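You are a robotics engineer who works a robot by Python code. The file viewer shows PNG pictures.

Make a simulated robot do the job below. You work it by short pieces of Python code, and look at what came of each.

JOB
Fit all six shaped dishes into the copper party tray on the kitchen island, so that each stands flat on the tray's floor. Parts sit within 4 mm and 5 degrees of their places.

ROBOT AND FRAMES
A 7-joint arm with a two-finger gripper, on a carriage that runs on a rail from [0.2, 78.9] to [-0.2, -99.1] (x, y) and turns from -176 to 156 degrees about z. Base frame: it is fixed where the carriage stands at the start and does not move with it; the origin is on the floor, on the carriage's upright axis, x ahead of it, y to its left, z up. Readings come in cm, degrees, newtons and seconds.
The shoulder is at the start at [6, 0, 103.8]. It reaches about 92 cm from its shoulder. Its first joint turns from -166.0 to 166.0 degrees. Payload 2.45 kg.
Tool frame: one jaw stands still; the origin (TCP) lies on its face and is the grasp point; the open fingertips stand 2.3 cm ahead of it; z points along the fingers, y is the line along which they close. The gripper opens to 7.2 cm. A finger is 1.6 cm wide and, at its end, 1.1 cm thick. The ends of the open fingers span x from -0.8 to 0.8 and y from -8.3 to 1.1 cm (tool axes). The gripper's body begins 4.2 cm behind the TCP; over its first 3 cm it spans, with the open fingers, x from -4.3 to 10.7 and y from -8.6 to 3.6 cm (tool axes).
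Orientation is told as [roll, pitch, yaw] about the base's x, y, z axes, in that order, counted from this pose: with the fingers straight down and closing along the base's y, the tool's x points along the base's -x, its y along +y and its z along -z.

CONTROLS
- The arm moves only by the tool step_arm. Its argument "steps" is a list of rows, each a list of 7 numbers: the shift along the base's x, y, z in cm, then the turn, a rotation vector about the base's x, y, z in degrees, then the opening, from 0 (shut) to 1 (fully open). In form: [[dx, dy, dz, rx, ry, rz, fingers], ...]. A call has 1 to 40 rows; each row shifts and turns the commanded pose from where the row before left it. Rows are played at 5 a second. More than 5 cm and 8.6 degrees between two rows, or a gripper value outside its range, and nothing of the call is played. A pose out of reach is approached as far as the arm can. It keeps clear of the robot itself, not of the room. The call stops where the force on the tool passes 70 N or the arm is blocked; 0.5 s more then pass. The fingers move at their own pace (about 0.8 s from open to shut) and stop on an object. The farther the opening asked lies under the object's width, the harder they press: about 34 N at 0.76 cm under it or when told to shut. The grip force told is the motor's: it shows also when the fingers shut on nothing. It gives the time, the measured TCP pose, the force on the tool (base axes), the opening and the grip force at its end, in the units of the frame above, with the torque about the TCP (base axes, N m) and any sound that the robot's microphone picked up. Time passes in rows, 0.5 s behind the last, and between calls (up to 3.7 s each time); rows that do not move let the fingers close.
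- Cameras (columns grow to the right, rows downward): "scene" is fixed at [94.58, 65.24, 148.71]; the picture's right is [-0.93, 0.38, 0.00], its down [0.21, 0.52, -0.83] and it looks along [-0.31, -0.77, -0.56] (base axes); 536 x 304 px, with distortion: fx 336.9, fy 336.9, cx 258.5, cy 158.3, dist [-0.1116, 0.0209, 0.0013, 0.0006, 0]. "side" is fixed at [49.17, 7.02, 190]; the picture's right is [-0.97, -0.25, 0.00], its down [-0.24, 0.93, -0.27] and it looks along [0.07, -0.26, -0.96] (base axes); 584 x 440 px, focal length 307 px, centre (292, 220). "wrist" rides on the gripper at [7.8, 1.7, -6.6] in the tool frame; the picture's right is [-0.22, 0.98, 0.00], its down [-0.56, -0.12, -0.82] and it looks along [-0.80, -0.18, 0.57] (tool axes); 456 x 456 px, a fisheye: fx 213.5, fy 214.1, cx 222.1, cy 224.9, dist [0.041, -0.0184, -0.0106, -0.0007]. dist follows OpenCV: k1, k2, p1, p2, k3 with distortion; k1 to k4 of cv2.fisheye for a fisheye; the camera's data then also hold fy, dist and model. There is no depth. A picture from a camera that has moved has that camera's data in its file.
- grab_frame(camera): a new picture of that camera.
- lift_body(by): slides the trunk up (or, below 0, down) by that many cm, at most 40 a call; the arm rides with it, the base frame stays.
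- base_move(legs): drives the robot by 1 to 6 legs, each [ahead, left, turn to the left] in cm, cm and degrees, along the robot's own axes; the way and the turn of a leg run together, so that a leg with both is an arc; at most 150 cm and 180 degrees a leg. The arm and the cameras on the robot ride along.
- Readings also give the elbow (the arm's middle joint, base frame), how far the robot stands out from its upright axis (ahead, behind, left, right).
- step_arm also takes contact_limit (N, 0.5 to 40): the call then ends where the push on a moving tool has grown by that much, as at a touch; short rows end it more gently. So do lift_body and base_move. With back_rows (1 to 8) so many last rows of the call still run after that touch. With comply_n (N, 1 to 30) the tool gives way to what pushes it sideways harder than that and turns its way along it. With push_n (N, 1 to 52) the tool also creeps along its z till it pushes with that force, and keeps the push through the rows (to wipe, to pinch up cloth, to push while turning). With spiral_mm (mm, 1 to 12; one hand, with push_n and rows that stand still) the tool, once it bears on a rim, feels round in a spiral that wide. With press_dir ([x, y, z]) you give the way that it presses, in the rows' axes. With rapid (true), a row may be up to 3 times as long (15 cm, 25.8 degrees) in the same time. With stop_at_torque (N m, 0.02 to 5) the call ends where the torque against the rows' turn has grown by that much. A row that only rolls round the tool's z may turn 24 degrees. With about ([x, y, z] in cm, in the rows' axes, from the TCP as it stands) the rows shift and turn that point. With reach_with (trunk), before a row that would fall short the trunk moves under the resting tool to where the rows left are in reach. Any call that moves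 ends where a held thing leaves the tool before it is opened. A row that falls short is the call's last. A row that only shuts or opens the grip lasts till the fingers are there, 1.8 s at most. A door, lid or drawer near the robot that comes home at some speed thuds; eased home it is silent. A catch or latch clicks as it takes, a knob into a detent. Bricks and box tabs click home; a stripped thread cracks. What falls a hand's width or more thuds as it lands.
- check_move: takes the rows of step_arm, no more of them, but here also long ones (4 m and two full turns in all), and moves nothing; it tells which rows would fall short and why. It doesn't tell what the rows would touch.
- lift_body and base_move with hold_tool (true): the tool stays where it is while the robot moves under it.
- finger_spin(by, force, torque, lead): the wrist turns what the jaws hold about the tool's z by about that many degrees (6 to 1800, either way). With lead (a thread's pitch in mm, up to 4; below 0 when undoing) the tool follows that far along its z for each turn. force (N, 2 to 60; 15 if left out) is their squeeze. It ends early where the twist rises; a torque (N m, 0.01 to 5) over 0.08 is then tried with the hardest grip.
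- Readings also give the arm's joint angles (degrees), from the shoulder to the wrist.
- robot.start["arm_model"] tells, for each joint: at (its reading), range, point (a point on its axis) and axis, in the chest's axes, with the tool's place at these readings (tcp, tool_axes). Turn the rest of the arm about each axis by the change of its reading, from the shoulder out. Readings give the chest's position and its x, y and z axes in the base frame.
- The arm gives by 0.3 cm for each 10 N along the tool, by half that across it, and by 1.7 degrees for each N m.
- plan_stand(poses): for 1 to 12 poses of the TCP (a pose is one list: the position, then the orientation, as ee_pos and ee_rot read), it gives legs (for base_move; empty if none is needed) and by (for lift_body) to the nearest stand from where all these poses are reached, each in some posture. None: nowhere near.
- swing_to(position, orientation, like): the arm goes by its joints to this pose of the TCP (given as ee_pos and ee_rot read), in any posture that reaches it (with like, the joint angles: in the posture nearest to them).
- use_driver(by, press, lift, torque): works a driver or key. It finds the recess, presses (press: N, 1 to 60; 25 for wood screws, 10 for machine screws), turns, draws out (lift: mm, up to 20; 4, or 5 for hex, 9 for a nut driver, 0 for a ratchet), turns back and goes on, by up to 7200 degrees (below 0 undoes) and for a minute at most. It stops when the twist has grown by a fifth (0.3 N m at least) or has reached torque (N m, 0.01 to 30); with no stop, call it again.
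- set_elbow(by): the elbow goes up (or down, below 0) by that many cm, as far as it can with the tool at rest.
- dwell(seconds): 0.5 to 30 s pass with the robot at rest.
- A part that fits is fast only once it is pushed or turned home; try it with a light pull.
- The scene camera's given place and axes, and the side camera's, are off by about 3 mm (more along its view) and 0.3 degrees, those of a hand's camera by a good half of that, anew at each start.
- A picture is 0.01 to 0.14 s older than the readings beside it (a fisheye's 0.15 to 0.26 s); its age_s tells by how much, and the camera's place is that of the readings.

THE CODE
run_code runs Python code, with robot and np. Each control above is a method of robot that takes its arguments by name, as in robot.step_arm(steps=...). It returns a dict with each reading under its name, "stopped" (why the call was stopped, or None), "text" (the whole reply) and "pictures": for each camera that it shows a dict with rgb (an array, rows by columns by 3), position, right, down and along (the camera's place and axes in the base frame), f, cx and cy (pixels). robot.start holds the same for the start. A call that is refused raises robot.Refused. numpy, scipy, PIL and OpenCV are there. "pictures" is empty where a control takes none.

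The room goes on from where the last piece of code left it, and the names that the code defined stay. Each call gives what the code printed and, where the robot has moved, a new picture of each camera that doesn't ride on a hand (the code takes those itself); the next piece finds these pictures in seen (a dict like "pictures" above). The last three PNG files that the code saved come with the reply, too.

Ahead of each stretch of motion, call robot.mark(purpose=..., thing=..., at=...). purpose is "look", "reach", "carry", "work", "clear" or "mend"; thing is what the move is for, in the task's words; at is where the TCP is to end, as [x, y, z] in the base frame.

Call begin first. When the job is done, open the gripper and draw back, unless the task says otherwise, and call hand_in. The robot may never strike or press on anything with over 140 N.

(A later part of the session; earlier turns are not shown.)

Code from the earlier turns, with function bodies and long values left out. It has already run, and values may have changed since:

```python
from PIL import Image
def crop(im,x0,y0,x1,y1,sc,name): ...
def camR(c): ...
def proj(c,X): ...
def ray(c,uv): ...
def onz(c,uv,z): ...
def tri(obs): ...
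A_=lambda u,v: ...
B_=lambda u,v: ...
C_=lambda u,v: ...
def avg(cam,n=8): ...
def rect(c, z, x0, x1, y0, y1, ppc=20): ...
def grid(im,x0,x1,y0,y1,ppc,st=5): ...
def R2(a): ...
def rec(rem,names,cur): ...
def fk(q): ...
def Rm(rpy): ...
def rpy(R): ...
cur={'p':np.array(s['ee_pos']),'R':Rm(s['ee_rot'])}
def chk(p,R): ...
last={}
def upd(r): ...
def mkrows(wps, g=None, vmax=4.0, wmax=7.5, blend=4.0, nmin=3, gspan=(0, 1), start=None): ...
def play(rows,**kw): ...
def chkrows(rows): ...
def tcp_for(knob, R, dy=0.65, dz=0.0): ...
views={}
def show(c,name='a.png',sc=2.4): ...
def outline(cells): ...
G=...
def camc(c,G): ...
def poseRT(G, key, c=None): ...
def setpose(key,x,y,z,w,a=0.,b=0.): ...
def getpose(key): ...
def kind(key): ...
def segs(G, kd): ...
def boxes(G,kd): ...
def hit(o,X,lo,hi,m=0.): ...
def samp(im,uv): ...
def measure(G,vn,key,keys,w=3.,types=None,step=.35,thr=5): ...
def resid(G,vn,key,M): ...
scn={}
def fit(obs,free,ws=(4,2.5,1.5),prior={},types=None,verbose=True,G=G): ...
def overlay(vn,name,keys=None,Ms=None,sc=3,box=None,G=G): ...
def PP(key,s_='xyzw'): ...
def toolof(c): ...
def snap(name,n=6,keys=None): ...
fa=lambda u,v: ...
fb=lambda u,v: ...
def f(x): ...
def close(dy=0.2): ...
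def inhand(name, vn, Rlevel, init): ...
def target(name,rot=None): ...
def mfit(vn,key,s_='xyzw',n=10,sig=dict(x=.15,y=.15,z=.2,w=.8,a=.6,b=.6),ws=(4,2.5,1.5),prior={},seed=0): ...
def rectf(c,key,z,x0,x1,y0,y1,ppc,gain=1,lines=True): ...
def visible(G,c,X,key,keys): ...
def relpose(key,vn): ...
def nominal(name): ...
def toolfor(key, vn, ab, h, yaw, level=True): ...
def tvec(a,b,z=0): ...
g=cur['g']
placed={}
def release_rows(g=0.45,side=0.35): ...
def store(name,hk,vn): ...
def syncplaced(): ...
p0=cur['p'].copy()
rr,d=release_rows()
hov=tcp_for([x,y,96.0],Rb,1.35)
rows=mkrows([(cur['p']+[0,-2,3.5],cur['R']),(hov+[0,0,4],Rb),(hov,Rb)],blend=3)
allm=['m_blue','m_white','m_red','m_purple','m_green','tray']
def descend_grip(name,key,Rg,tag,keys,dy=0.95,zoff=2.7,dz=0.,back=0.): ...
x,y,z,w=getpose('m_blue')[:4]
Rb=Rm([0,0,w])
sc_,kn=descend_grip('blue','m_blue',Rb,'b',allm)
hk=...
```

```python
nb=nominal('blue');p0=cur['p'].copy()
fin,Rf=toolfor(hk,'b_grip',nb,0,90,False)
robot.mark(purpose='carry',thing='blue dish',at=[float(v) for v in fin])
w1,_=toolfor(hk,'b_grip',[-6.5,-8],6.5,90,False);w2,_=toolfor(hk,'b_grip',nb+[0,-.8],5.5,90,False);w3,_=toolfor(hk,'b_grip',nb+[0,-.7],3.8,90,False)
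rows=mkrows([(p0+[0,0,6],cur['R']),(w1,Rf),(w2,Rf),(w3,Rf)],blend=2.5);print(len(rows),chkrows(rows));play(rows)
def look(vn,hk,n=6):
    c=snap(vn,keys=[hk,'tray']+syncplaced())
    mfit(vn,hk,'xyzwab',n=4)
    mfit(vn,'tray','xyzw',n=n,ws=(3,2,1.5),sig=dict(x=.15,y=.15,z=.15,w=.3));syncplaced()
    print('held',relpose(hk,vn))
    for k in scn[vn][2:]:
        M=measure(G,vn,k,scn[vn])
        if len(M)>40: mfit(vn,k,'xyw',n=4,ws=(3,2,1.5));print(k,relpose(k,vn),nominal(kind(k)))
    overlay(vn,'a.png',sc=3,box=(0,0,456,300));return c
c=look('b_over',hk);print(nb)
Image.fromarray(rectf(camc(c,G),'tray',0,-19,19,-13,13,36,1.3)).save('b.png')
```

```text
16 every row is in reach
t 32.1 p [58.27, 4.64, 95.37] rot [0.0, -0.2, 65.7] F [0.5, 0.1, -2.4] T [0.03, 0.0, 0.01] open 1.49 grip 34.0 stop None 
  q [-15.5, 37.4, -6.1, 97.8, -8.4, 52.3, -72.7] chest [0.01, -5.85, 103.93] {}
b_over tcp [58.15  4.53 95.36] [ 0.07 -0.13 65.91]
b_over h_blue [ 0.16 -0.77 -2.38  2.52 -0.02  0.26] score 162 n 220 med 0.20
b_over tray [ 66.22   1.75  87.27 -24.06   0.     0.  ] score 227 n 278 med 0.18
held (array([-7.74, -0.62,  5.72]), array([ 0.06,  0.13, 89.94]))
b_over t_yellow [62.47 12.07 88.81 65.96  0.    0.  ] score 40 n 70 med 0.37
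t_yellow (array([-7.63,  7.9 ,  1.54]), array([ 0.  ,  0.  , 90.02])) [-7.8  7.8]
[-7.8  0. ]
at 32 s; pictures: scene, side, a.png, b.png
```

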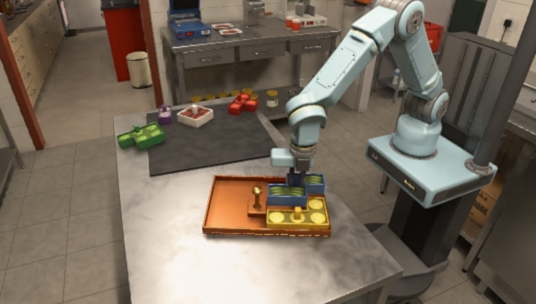

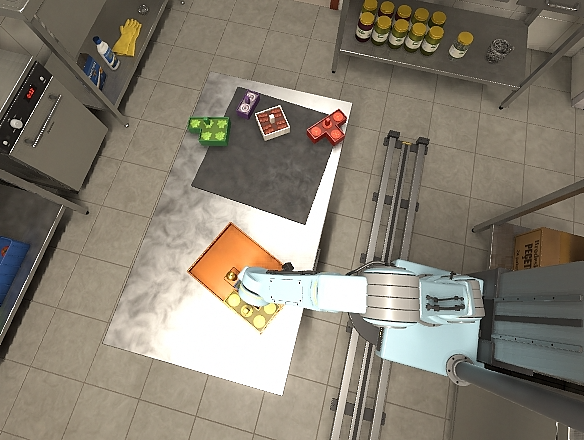

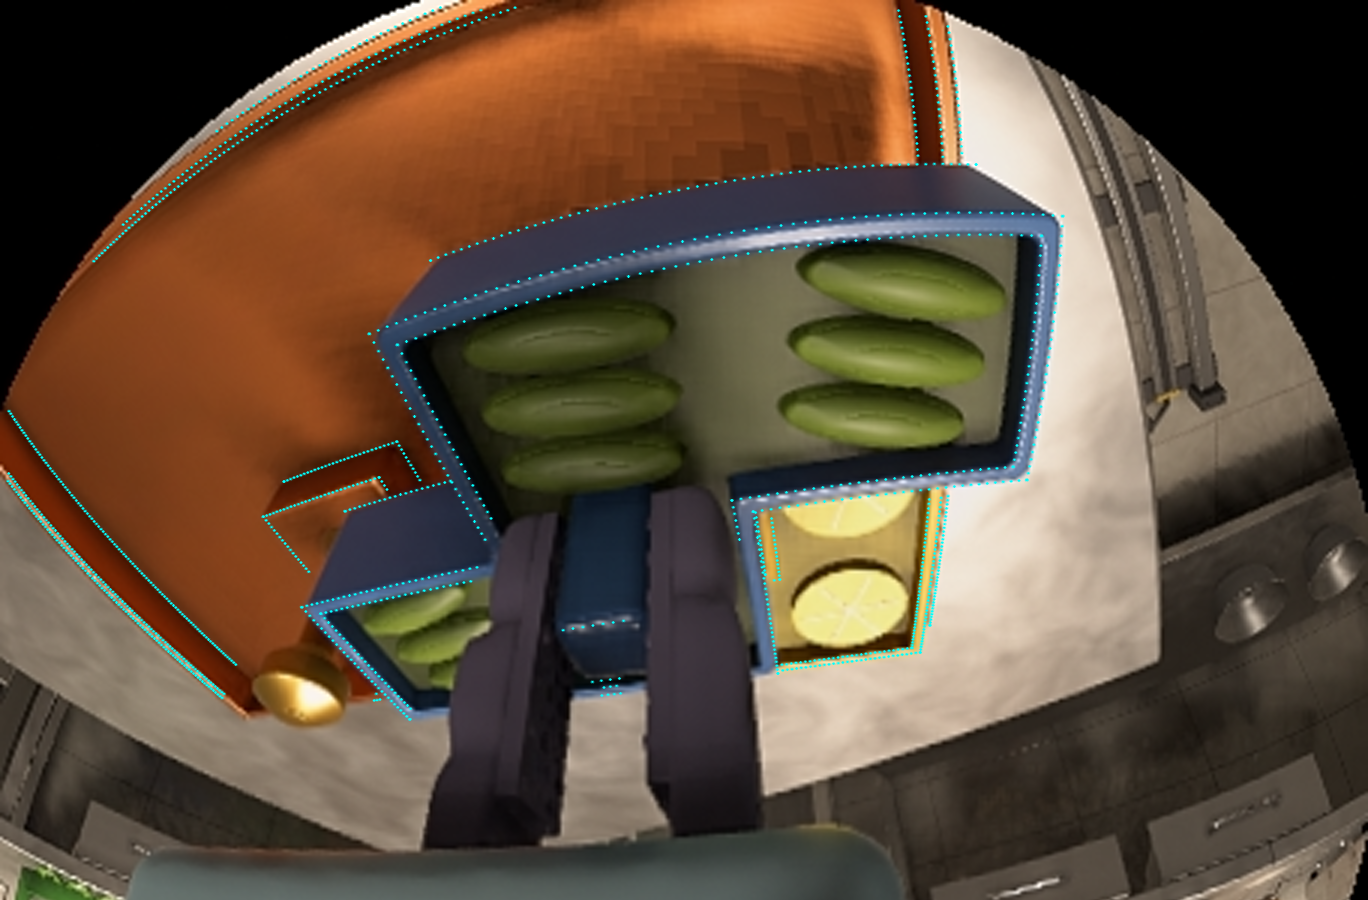

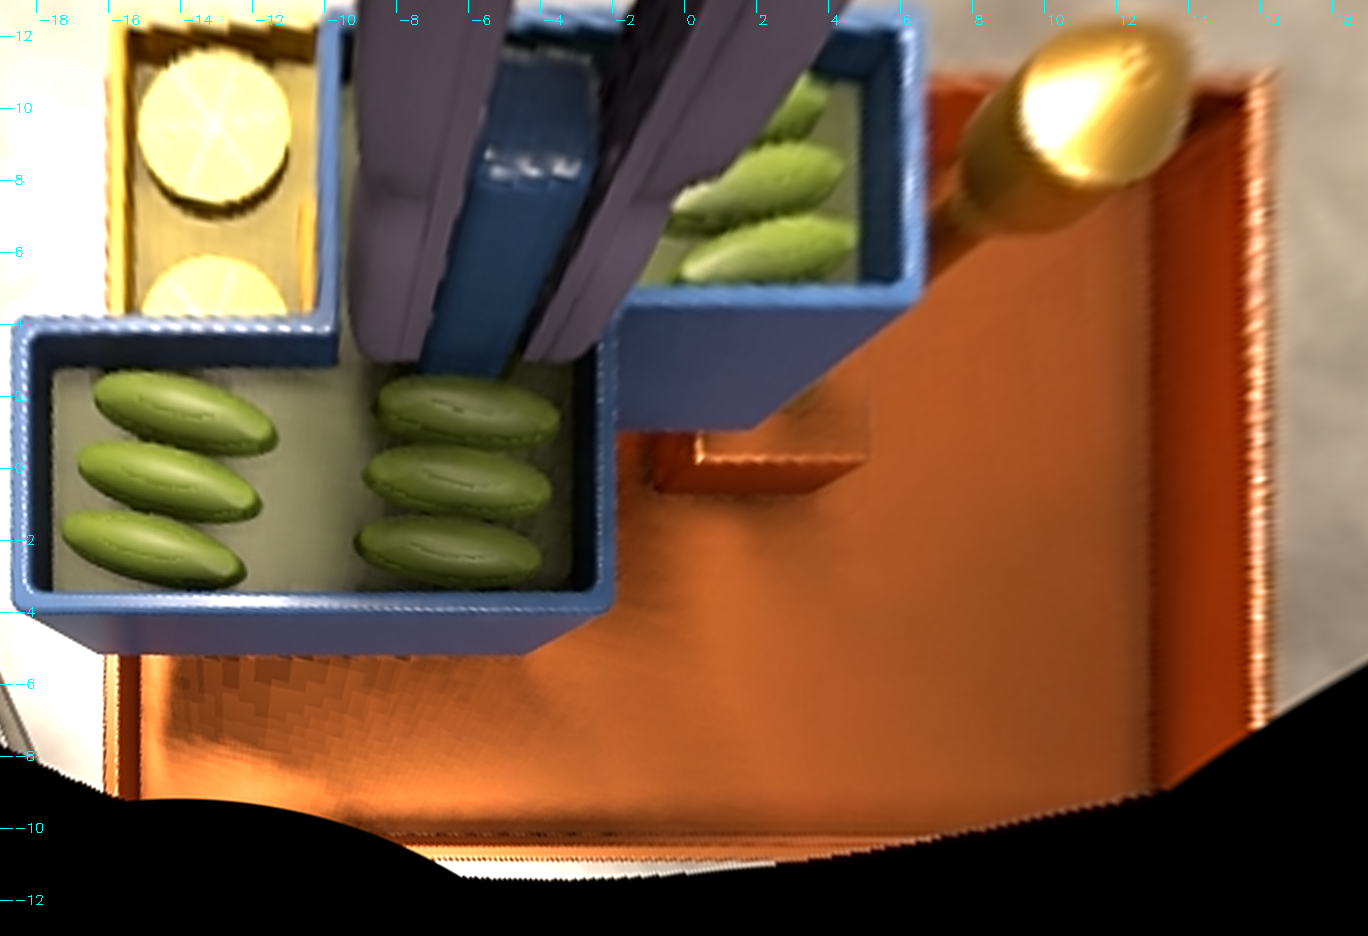

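```python
def insert(hk,vn,way,yaw,limit=4,level=False,vmax=1.4,**kw):
    wps=[toolfor(hk,vn,ab,h,yaw,level) for ab,h in way]
    rows=mkrows(wps,vmax=vmax,blend=.3);return play(rows,contact_limit=limit,**kw)
r=insert(hk,'b_over',[([-7.74,-.5],3.0),([-7.74,-.4],.7),([-7.76,0.0],.3),([-7.76,0.0],-.25)],90)
c=look('b_set',hk)
```

```text
t 34.6 p [58.44, 5.23, 91.67] rot [0.0, -0.2, 65.7] F [0.7, -1.1, -2.4] T [-0.02, -0.01, 0.0] open 1.49 grip 34.0 stop stopped in row 7: the force on the tool changed by as much as was asked; the commanded pose now lies on the row's line, as far along as the tool got 
  q [-15.6, 41.1, -5.4, 98.4, -6.8, 47.3, -70.7] chest [-0.0, -5.84, 103.92] {}
b_set tcp [58.33  5.09 91.67] [-0.02 -0.05 65.71]
b_set h_blue [ 0.16 -0.77 -2.38  2.5  -0.01  0.34] score 153 n 220 med 0.19
b_set tray [ 66.13   1.63  87.71 -24.24   0.     0.  ] score 128 n 160 med 0.12
held (array([-7.75,  0.08,  1.58]), array([-0.04,  0.28, 89.9 ]))
b_set t_yellow [62.43 12.02 89.25 65.64  0.    0.  ] score 77 n 85 med 0.09
t_yellow (array([-7.64,  7.95,  1.54]), array([ 0.  ,  0.  , 89.89])) [-7.8  7.8]
at 35 s; pictures: scene, side, a.png
```

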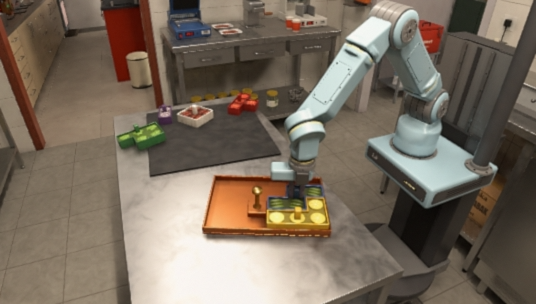

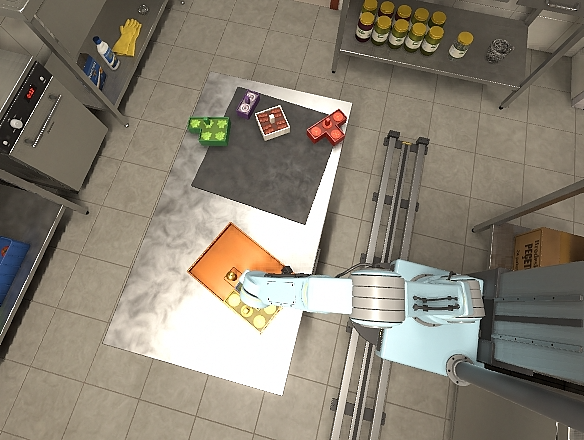

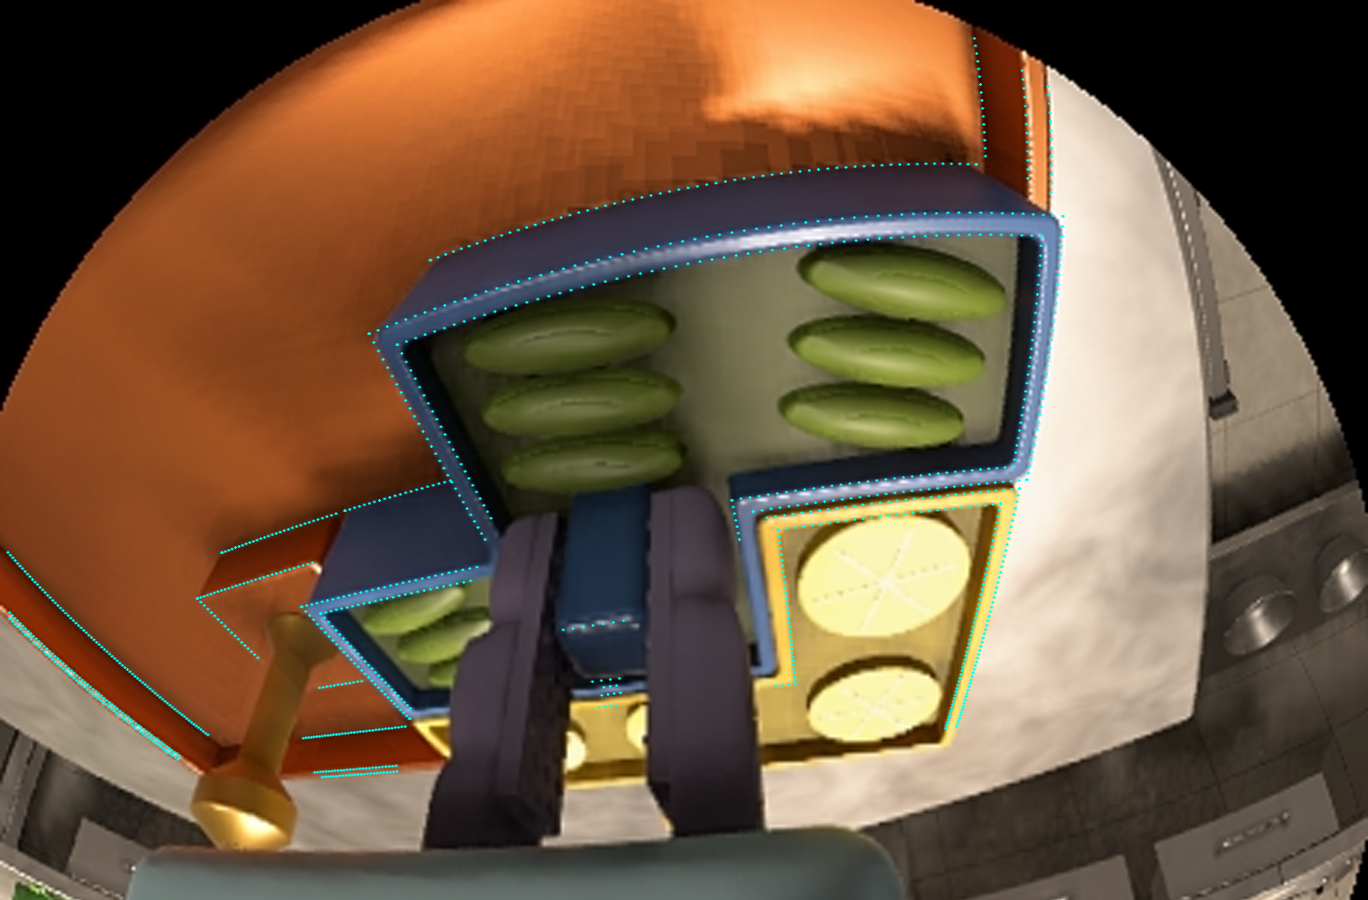

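```python
g=cur['g']
play([[*map(float,tvec(-.09,0,0)),0,0,0,g],[*map(float,tvec(-.09,0,-.05)),0,0,0,g]],contact_limit=5)
c=look('b_set2',hk)
```

```text
t 35.5 p [58.32, 5.28, 91.65] rot [-0.1, -0.1, 65.7] F [2.5, -0.5, 0.5] T [-0.04, 0.05, -0.02] open 1.49 grip 34.0 stop None 
  q [-15.8, 41.1, -5.4, 98.5, -6.8, 47.2, -70.5] chest [-0.0, -5.85, 103.93] {}
b_set2 tcp [58.36  5.11 91.71] [ 0.   -0.06 65.71]
b_set2 h_blue [ 0.15 -0.77 -2.36  2.49  0.17  0.26] score 145 n 205 med 0.16
b_set2 tray [ 66.21   1.55  87.75 -24.13   0.     0.  ] score 126 n 159 med 0.12
held (array([-7.84,  0.16,  1.61]), array([ 0.18,  0.2 , 89.78]))
b_set2 t_yellow [62.45 11.96 89.29 65.46  0.    0.  ] score 68 n 75 med 0.10
t_yellow (array([-7.69,  7.96,  1.54]), array([ 0.  ,  0.  , 89.59])) [-7.8  7.8]
at 36 s; pictures: scene, side, a.png
```

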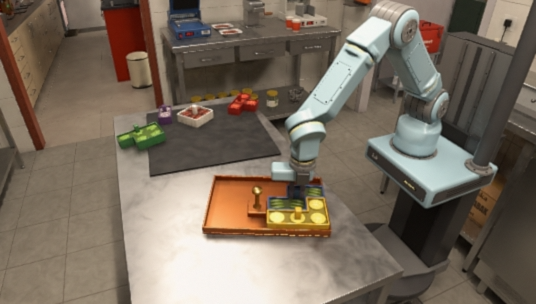

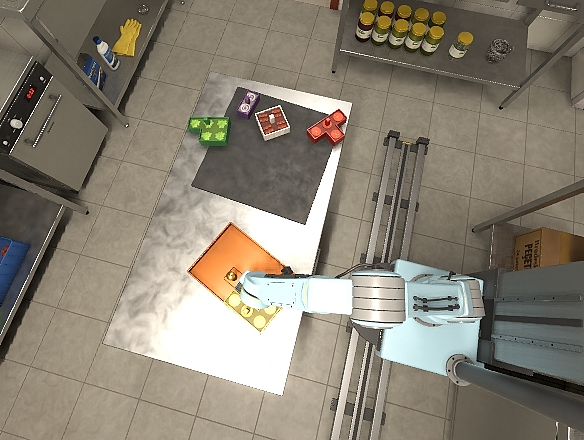

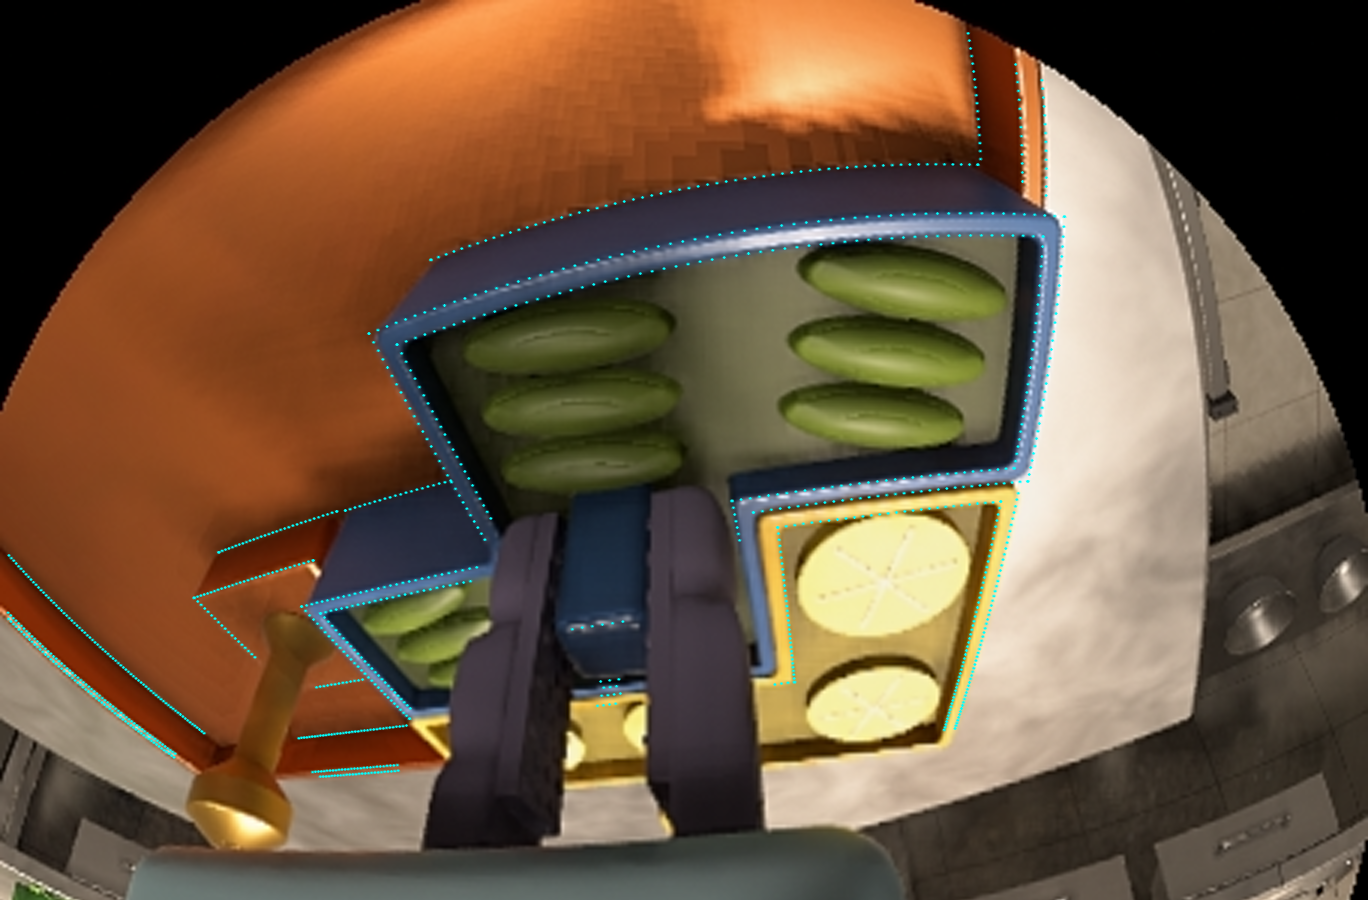

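```python
store('blue',hk,'b_set2');placed['yellow']=(-7.69,7.93,89.8)
x,y,z,w=getpose('m_red')[:4];Rr=Rm([0,0,w-90]);p0=cur['p'].copy()
robot.mark(purpose='clear',thing='blue dish',at=[float(v) for v in p0+[0,0,4.5]])
rr,d=release_rows();cur['g']=.45
play(rr+mkrows([(p0+d+[0,0,4.5],cur['R'])],start=(p0+d,cur['R']),vmax=3))
robot.mark(purpose='reach',thing='red dish',at=[float(v) for v in tcp_for([x,y,92],Rr,.8)])
hov=tcp_for([x,y,96.0],Rr,1.35)
rows=mkrows([(cur['p']+[0,-3,3],cur['R']),(hov+[0,2,3.5],Rr),(hov,Rr)],blend=3);print(chkrows(rows));play(rows)
allm=['m_red','m_white','m_purple','m_green','tray']
c=snap('r_hov',keys=allm)
mfit('r_hov','m_red','xyzw',n=6)
overlay('r_hov','a.png',sc=3,box=(0,0,456,300))
```

```text
t 37.4 p [57.89, 5.58, 96.21] rot [-0.1, -0.1, 65.7] F [-0.2, -0.2, 1.4] T [-0.01, 0.0, -0.02] open 3.25 grip 0.1 stop None 
  q [-16.3, 36.6, -5.7, 97.7, -9.4, 53.3, -71.3] chest [-0.03, -5.85, 103.93] {}
every row is in reach
t 41.8 p [53.48, -58.4, 96.04] rot [0.0, 0.1, -38.9] F [0.0, -0.6, -1.1] T [-0.03, -0.01, -0.03] open 3.25 grip 0.0 stop None 
  q [39.5, 66.9, -30.1, 38.3, -0.7, 95.2, -47.7] chest [-0.02, -5.83, 103.91] {}
r_hov tcp [ 53.6  -58.56  95.88] [  0.06   0.03 -38.83]
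r_hov m_red [ 52.75 -59.46  89.33  50.68   0.     0.  ] score 201 n 256 med 0.15
at 42 s; pictures: scene, side, a.png
```

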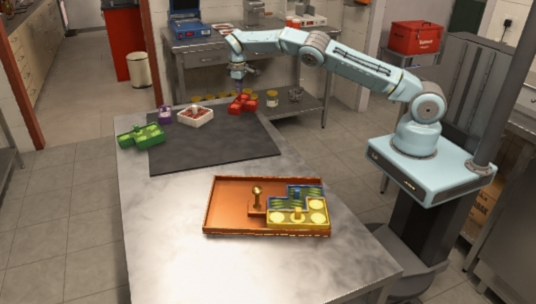

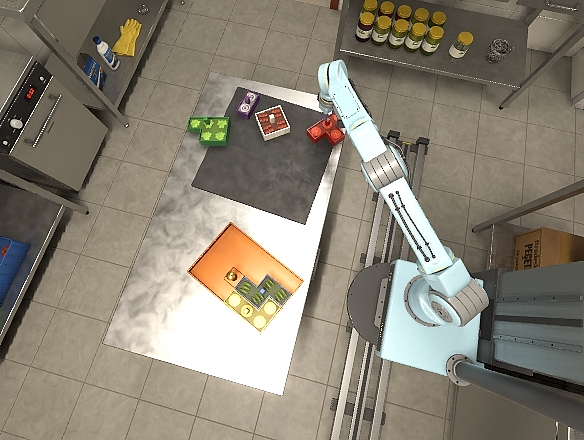

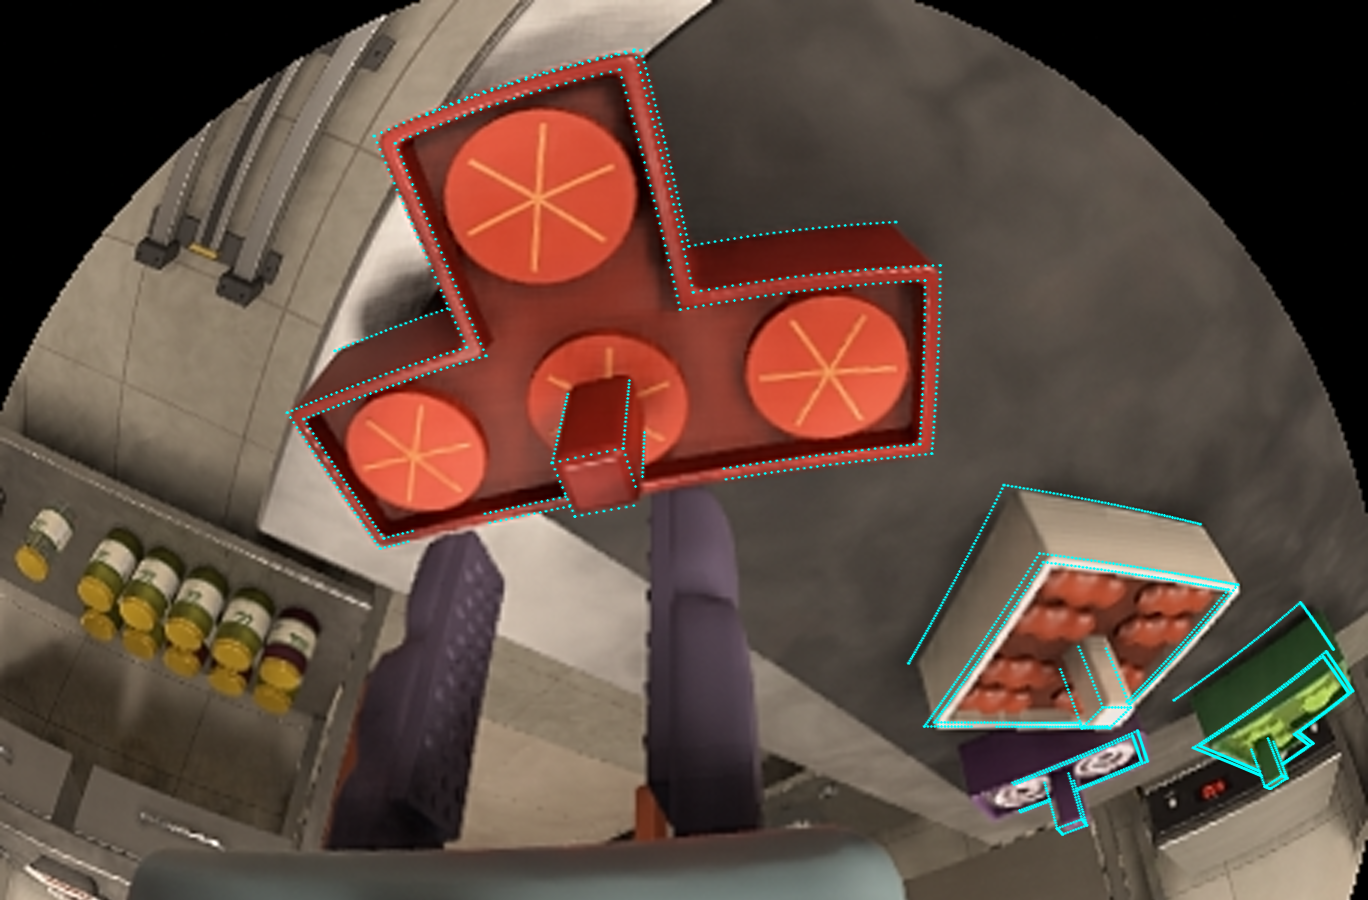

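```python
x,y,z,w=getpose('m_red')[:4];Rr=Rm([0,0,w-90])
sc_,kn=descend_grip('red','m_red',Rr,'r',allm,zoff=2.75)
if sc_>120 and abs(kn[0])<.35 and -1.4<kn[1]<-.6 and last['stopped'] is None:
    r=close(max(0,-kn[1]-.8))
    c=snap('r_grip');hk=inhand('red','r_grip',Rr,'m_red');scn['r_grip']=[hk]+allm[1:]
    mfit('r_grip',hk,'xyzwab',n=5);overlay('r_grip','a.png',sc=3,box=(0,0,456,300))
    nr=nominal('red');p0=cur['p'].copy()
    fin,Rf=toolfor(hk,'r_grip',nr,0,180,False);print(fin,rpy(Rf))
    w1,_=toolfor(hk,'r_grip',nr+[1.5,-9],11,180,False);w2,_=toolfor(hk,'r_grip',nr+[.1,0],10.8,180,False);w3,_=toolfor(hk,'r_grip',nr+[.15,0.05],3.9,180,False)
    rows=mkrows([(p0+[-.6,.8,6],cur['R']),([62,-36,101],Rm([0,0,5])),(w1,Rm([0,0,58])),(w2,Rf),(w3,Rf)],blend=2.0);print(len(rows),chkrows(rows))
else: overlay('r_low','a.png',sc=3,box=(0,0,456,300))
```

```text
t 43.8 p [53.17, -58.47, 92.22] rot [0.1, 0.1, -39.7] F [0.3, 0.0, -0.7] T [-0.02, 0.02, -0.02] open 3.25 grip 0.0 stop None 
  q [39.2, 68.5, -29.2, 41.5, 1.9, 89.2, -45.3] chest [-0.02, -5.84, 103.9] {}
r_low tcp [ 53.29 -58.56  92.19] [  0.13   0.03 -39.78]
aim [ 53.35 -58.73  92.08]
r_low m_red [ 52.7  -59.29  89.23  50.23   0.     0.  ] score 187 n 235 med 0.15
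knob point in tool [-0.01 -0.93  0.2 ]
t 44.8 p [53.08, -58.74, 92.2] rot [0.0, 0.1, -39.9] F [-0.3, -0.5, -0.9] T [0.11, 0.07, 0.03] open 1.49 grip 33.8 stop None 
  q [39.4, 68.6, -29.3, 41.2, 1.9, 89.4, -45.3] chest [-0.02, -5.84, 103.9] {}
r_grip tcp [ 53.19 -58.57  92.26] [  0.17   0.24 -39.75]
r_grip h_red [-0.49 -0.59 -2.78 50.75  0.08  0.22] score 187 n 233 med 0.15
[75.83  5.8  92.07] [ 0.17  0.24 65.8 ]
24 every row is in reach
at 45 s; pictures: scene, side, a.png
```

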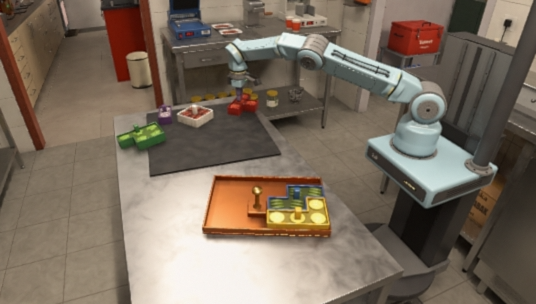

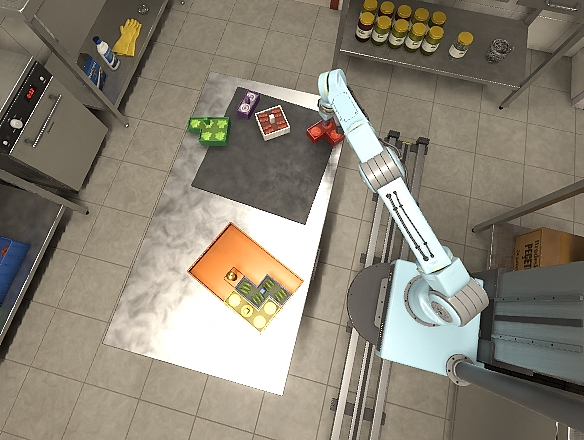

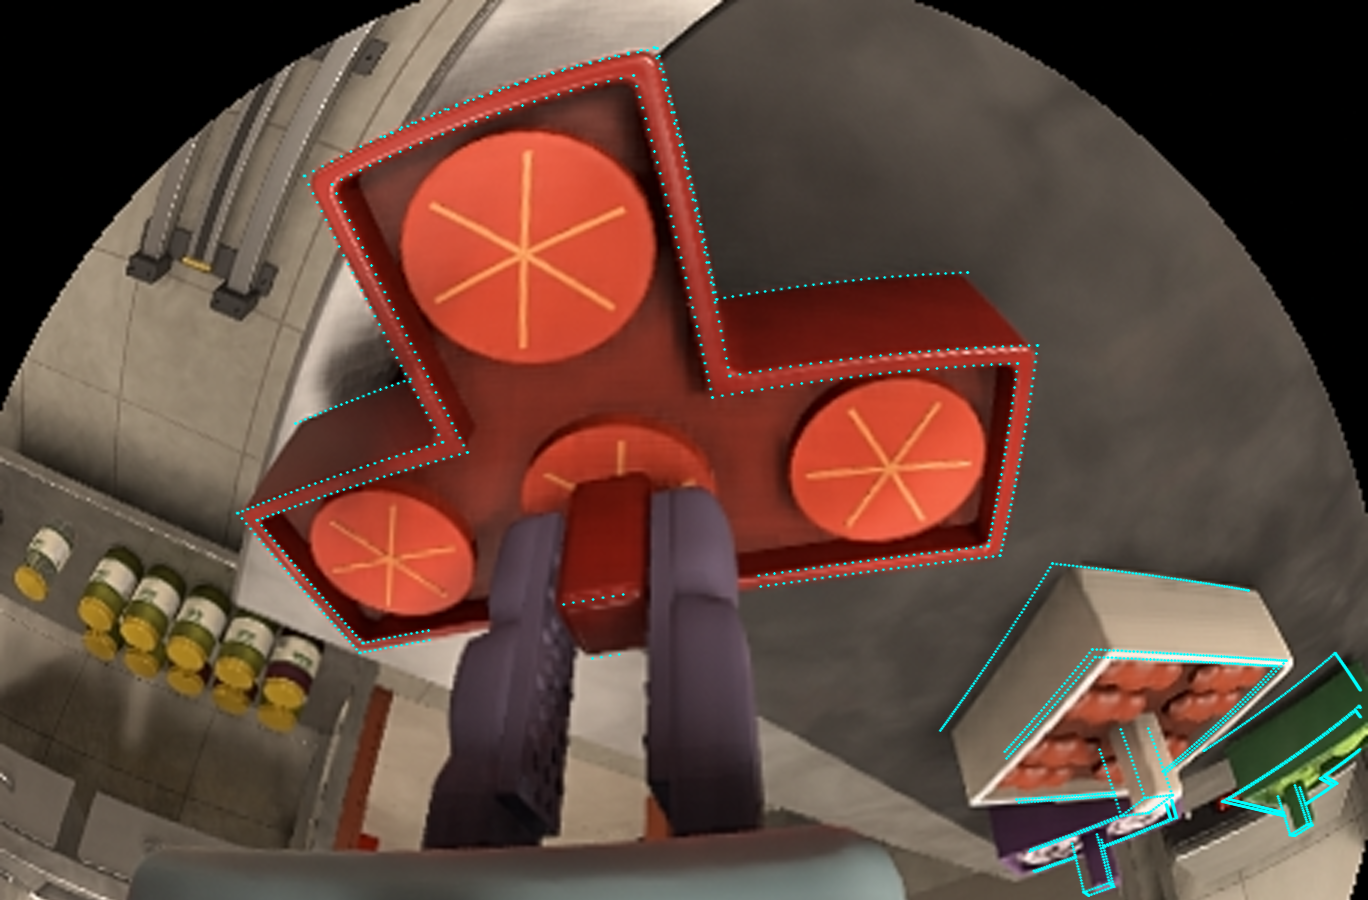

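```python
robot.mark(purpose='carry',thing='red dish',at=[float(v) for v in fin])
play(rows)
c=look('r_over',hk);print(nr)
Image.fromarray(rectf(camc(c,G),'tray',0,-19,19,-13,13,36,1.3)).save('b.png')
```

```text
t 50.0 p [76.19, 5.67, 95.8] rot [-0.2, 0.1, 65.9] F [0.3, 0.6, -2.6] T [0.0, 0.01, -0.02] open 1.49 grip 34.7 stop None 
  q [-11.3, 65.9, -6.5, 36.2, -22.0, 93.3, -86.4] chest [-0.0, -5.84, 103.94] {}
r_over tcp [76.07  5.66 95.8 ] [-0.05  0.13 65.88]
r_over h_red [-0.5  -0.6  -2.79 50.91 -0.15 -0.04] score 139 n 214 med 0.21
r_over tray [ 65.99   1.66  87.77 -24.23   0.     0.  ] score 67 n 100 med 0.22
held (array([8.34, 7.77, 5.24]), array([  -0.02,    0.02, -179.66]))
r_over t_yellow [62.54 11.89 89.31 65.49  0.    0.  ] score 72 n 102 med 0.18
t_yellow (array([-7.34,  7.91,  1.54]), array([ 0.  ,  0.  , 89.72])) [-7.8  7.8]
[7.8 7.8]
at 50 s; pictures: scene, side, a.png, b.png
```

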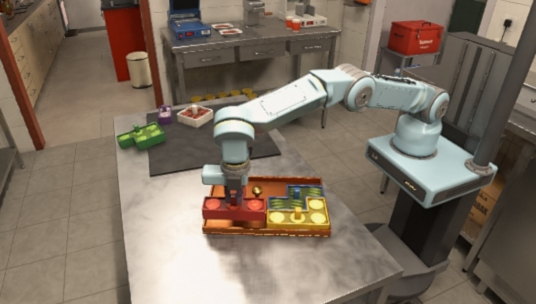

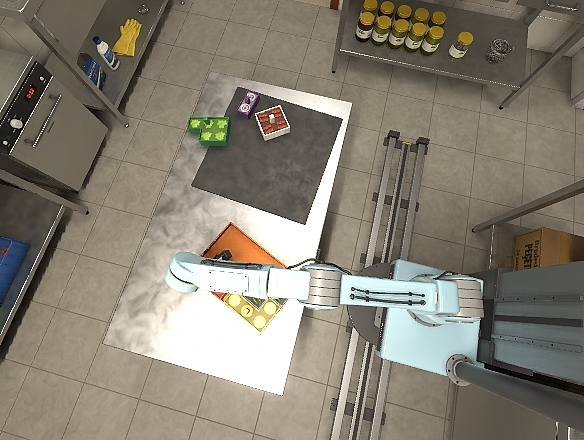

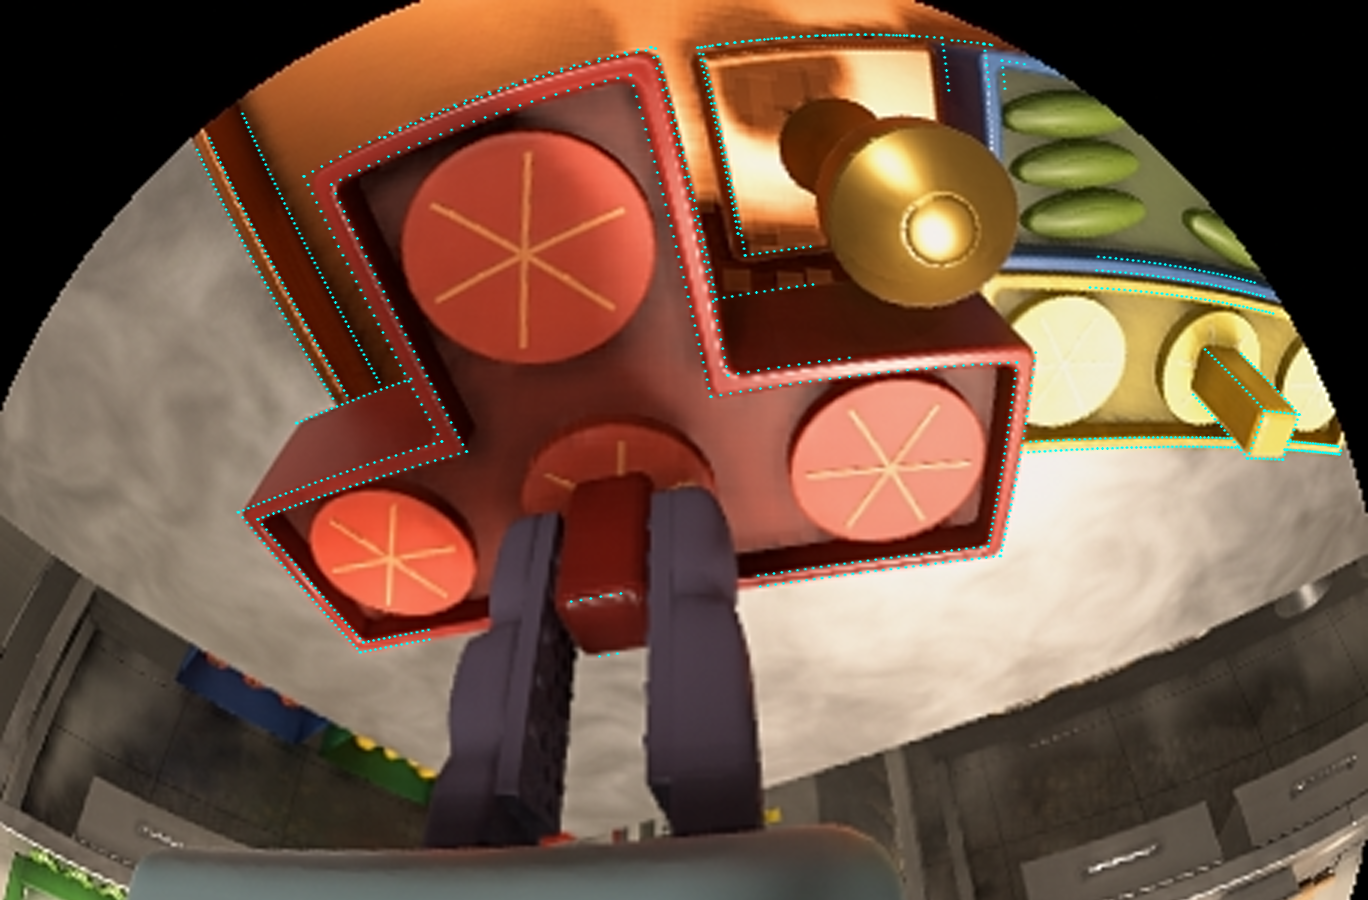

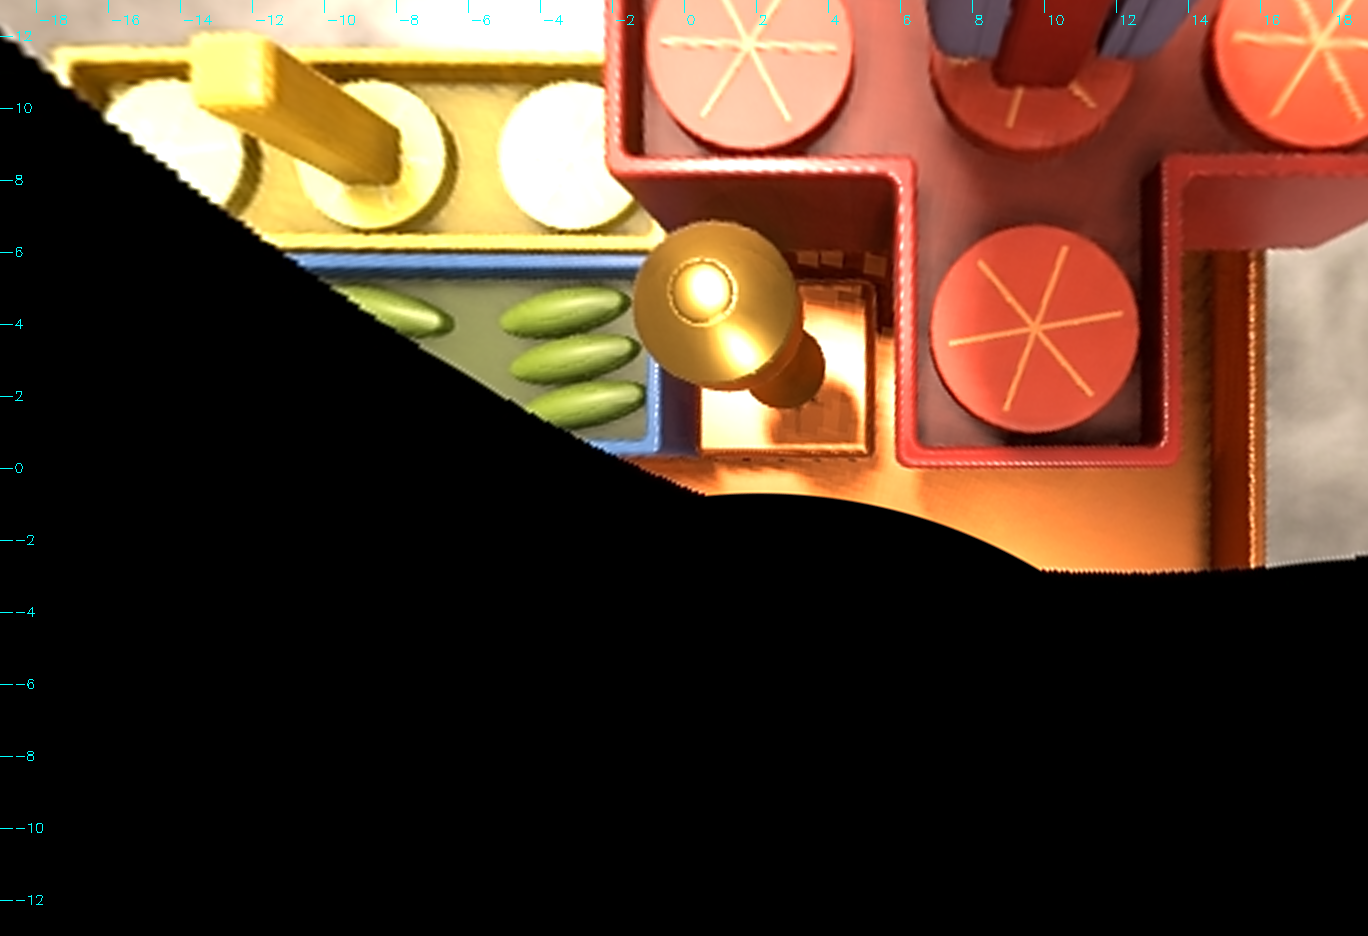

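```python
_pose=poseRT
def poseRT(G,key,c=None):
    R,T=_pose(G,key,c)
    if key.startswith('t_'):
        Rt_,Tt=_pose(G,'tray'); return Rt_@R,Tt+Rt_@(T+[0,0,G['H']-G['TH']])
    return R,T
def syncplaced():
    for n,(a,b,w) in placed.items(): setpose('t_'+n,a,b,0,w)
    return ['t_'+n for n in placed]
def jfit(vn,n=10,loose=.06,seed=0,z0=None):
    rg=np.random.default_rng(seed);res=[];tk=[k for k in scn[vn] if k.startswith('t_')];syncplaced()
    tk=[k for k in tk if len(measure(G,vn,k,scn[vn]))>8]
    free=PP('tray')+[q for k in tk for q in PP(k,'xyw')];prior={}
    for k in tk: prior.update({k+'.x':(G[k+'.x'],loose*2),k+'.y':(G[k+'.y'],loose*2),k+'.w':(G[k+'.w'],loose*12)})
    if z0:G['tray.z']=z0
    for i in range(n):
        H=dict(G)
        if i:
            for k,sg in zip('xyzw',(.15,.15,.18,.3)):H['tray.'+k]+=rg.normal()*sg
        obs=[(vn,'tray')]+[(vn,k) for k in tk]
        fit(obs,PP('tray'),ws=(3,2),verbose=False,G=H)
        Ms=fit(obs,free,ws=(1.5,),verbose=False,G=H,prior=prior)
        sco=sum((np.exp(-.5*(resid(H,v,k,M)/.4)**2)*M[:,6]).sum() for v,k,M in Ms);res.append((sco,H))
    res.sort(key=lambda q:-q[0])
    for sco,H in res[:3]:print('  score %.0f'%sco,np.array([H[k] for k in PP('tray')]))
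    G.update(res[0][1])
    for k in tk:print('  ',k,getpose(k)[[0,1,3]],nominal(kind(k)))
jfit('r_over',z0=87.45)
print('held',relpose(hk,'r_over'))
overlay('r_over','a.png',sc=3,box=(0,0,456,300))
Image.fromarray(rectf(camc(views['r_over'],G),'tray',0,-6,18,-3,12,56,1.3)).save('b.png')
```

```text
score 178 [ 66.16   1.72  87.59 -24.26]
  score 164 [ 66.02   1.8   87.46 -24.46]
  score 163 [ 66.02   1.8   87.46 -24.46]
   t_yellow [-7.72  7.93 89.76] [-7.8  7.8]
   t_blue [-7.87  0.17 89.84] [-7.8  0. ]
held (array([8.21, 7.65, 5.42]), array([  -0.02,    0.02, -179.63]))
at 50 s; pictures: a.png, b.png
```

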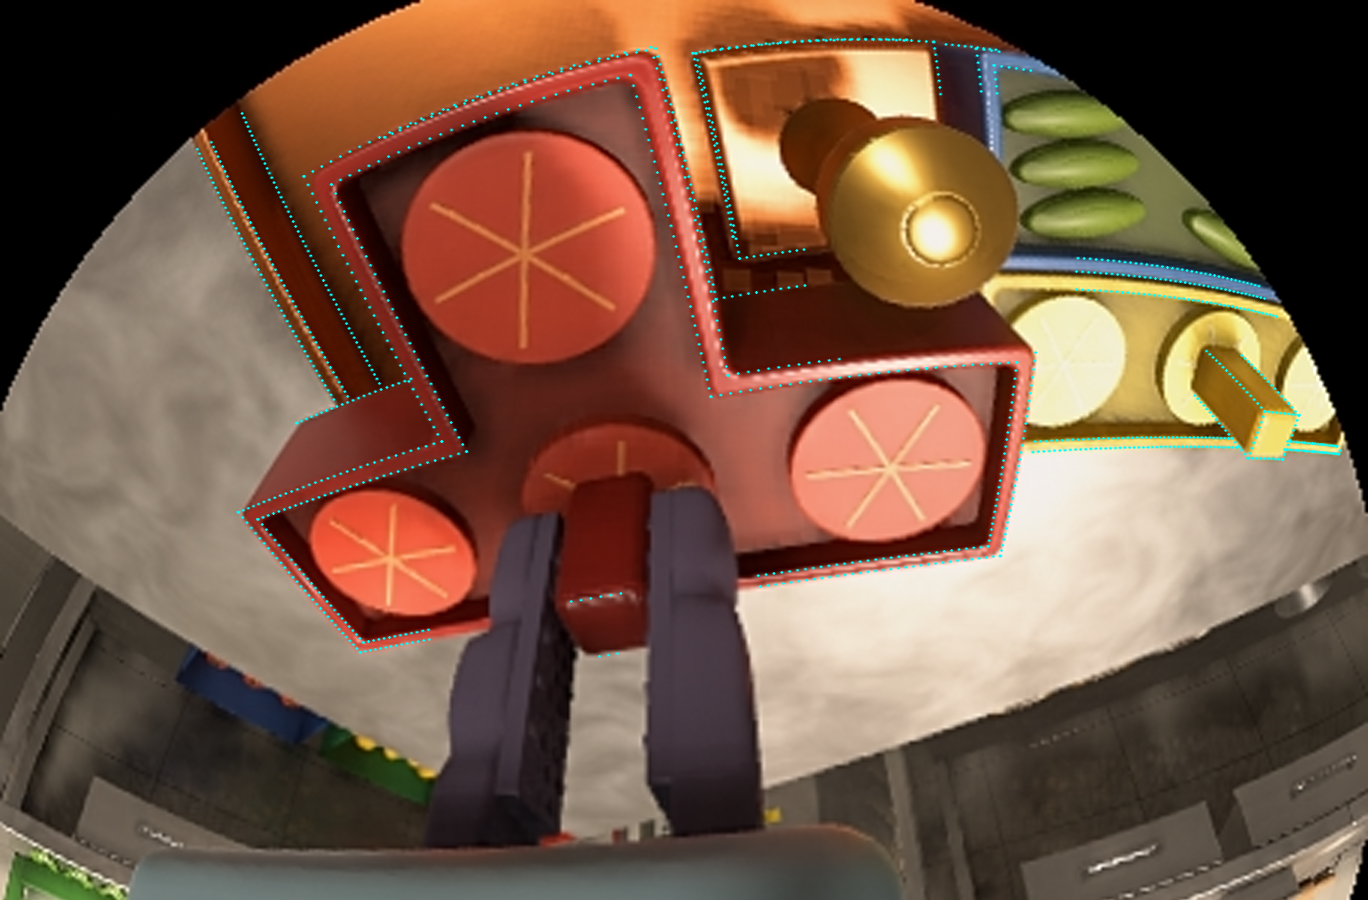

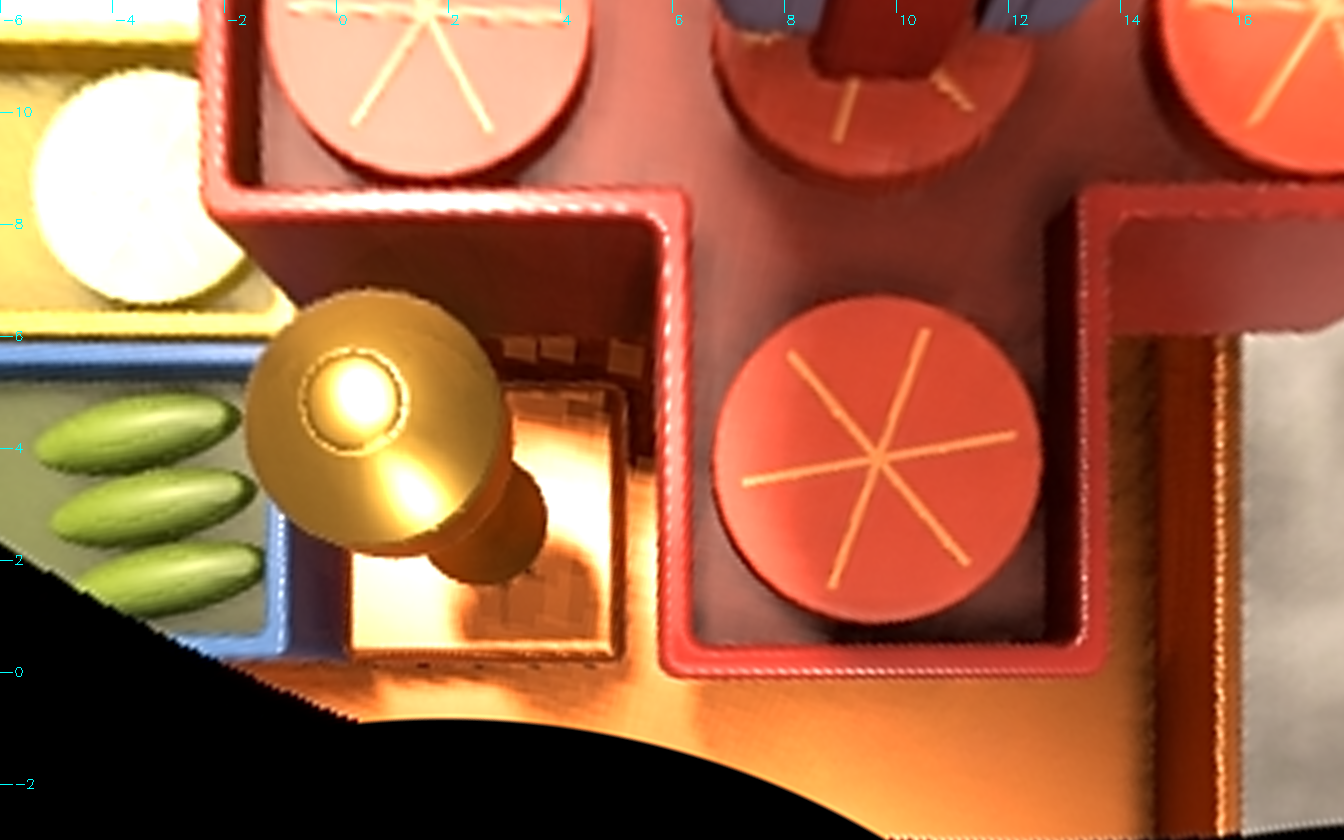

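```python
def look(vn,hk,n=8,z0=None):
    c=snap(vn,keys=[hk,'tray']+syncplaced())
    mfit(vn,hk,'xyzwab',n=4);jfit(vn,n,z0=z0)
    t,e=relpose(hk,vn);print('held',t,e,'h=%.2f'%(t[2]-G['H']+G['TH']),'nominal',nominal(kind(hk)))
    overlay(vn,'a.png',sc=3,box=(0,0,456,300));return c
G['bw']=4.98
r=insert(hk,'r_over',[([8.02,7.82],3.4),([7.9,7.85],2.25)],180)
c=look('r_in',hk)
Image.fromarray(rectf(camc(c,G),'tray',0,-6,18,-3,12,56,1.3)).save('b.png')
```

```text
t 51.3 p [75.76, 6.07, 94.16] rot [-0.1, 0.1, 65.4] F [-0.6, 0.0, -2.3] T [0.01, 0.0, 0.01] open 1.49 grip 33.9 stop None 
  q [-11.6, 65.7, -6.0, 39.6, -20.7, 89.2, -84.0] chest [-0.01, -5.84, 103.94] {}
r_in tcp [75.75  6.19 94.11] [ 0.    0.14 65.42]
r_in h_red [-0.51 -0.62 -2.8  50.96 -0.36 -0.1 ] score 131 n 195 med 0.20
  score 167 [ 66.14   2.    87.64 -24.07]
  score 159 [ 66.19   2.    87.57 -24.26]
  score 129 [ 66.03   1.66  87.58 -24.37]
   t_yellow [-7.77  7.93 89.58] [-7.8  7.8]
   t_blue [-7.92  0.15 89.79] [-7.8  0. ]
held [7.87 7.72 3.66] [ -0.22  -0.11 179.77] h=2.13 nominal [7.8 7.8]
at 51 s; pictures: scene, side, a.png, b.png
```

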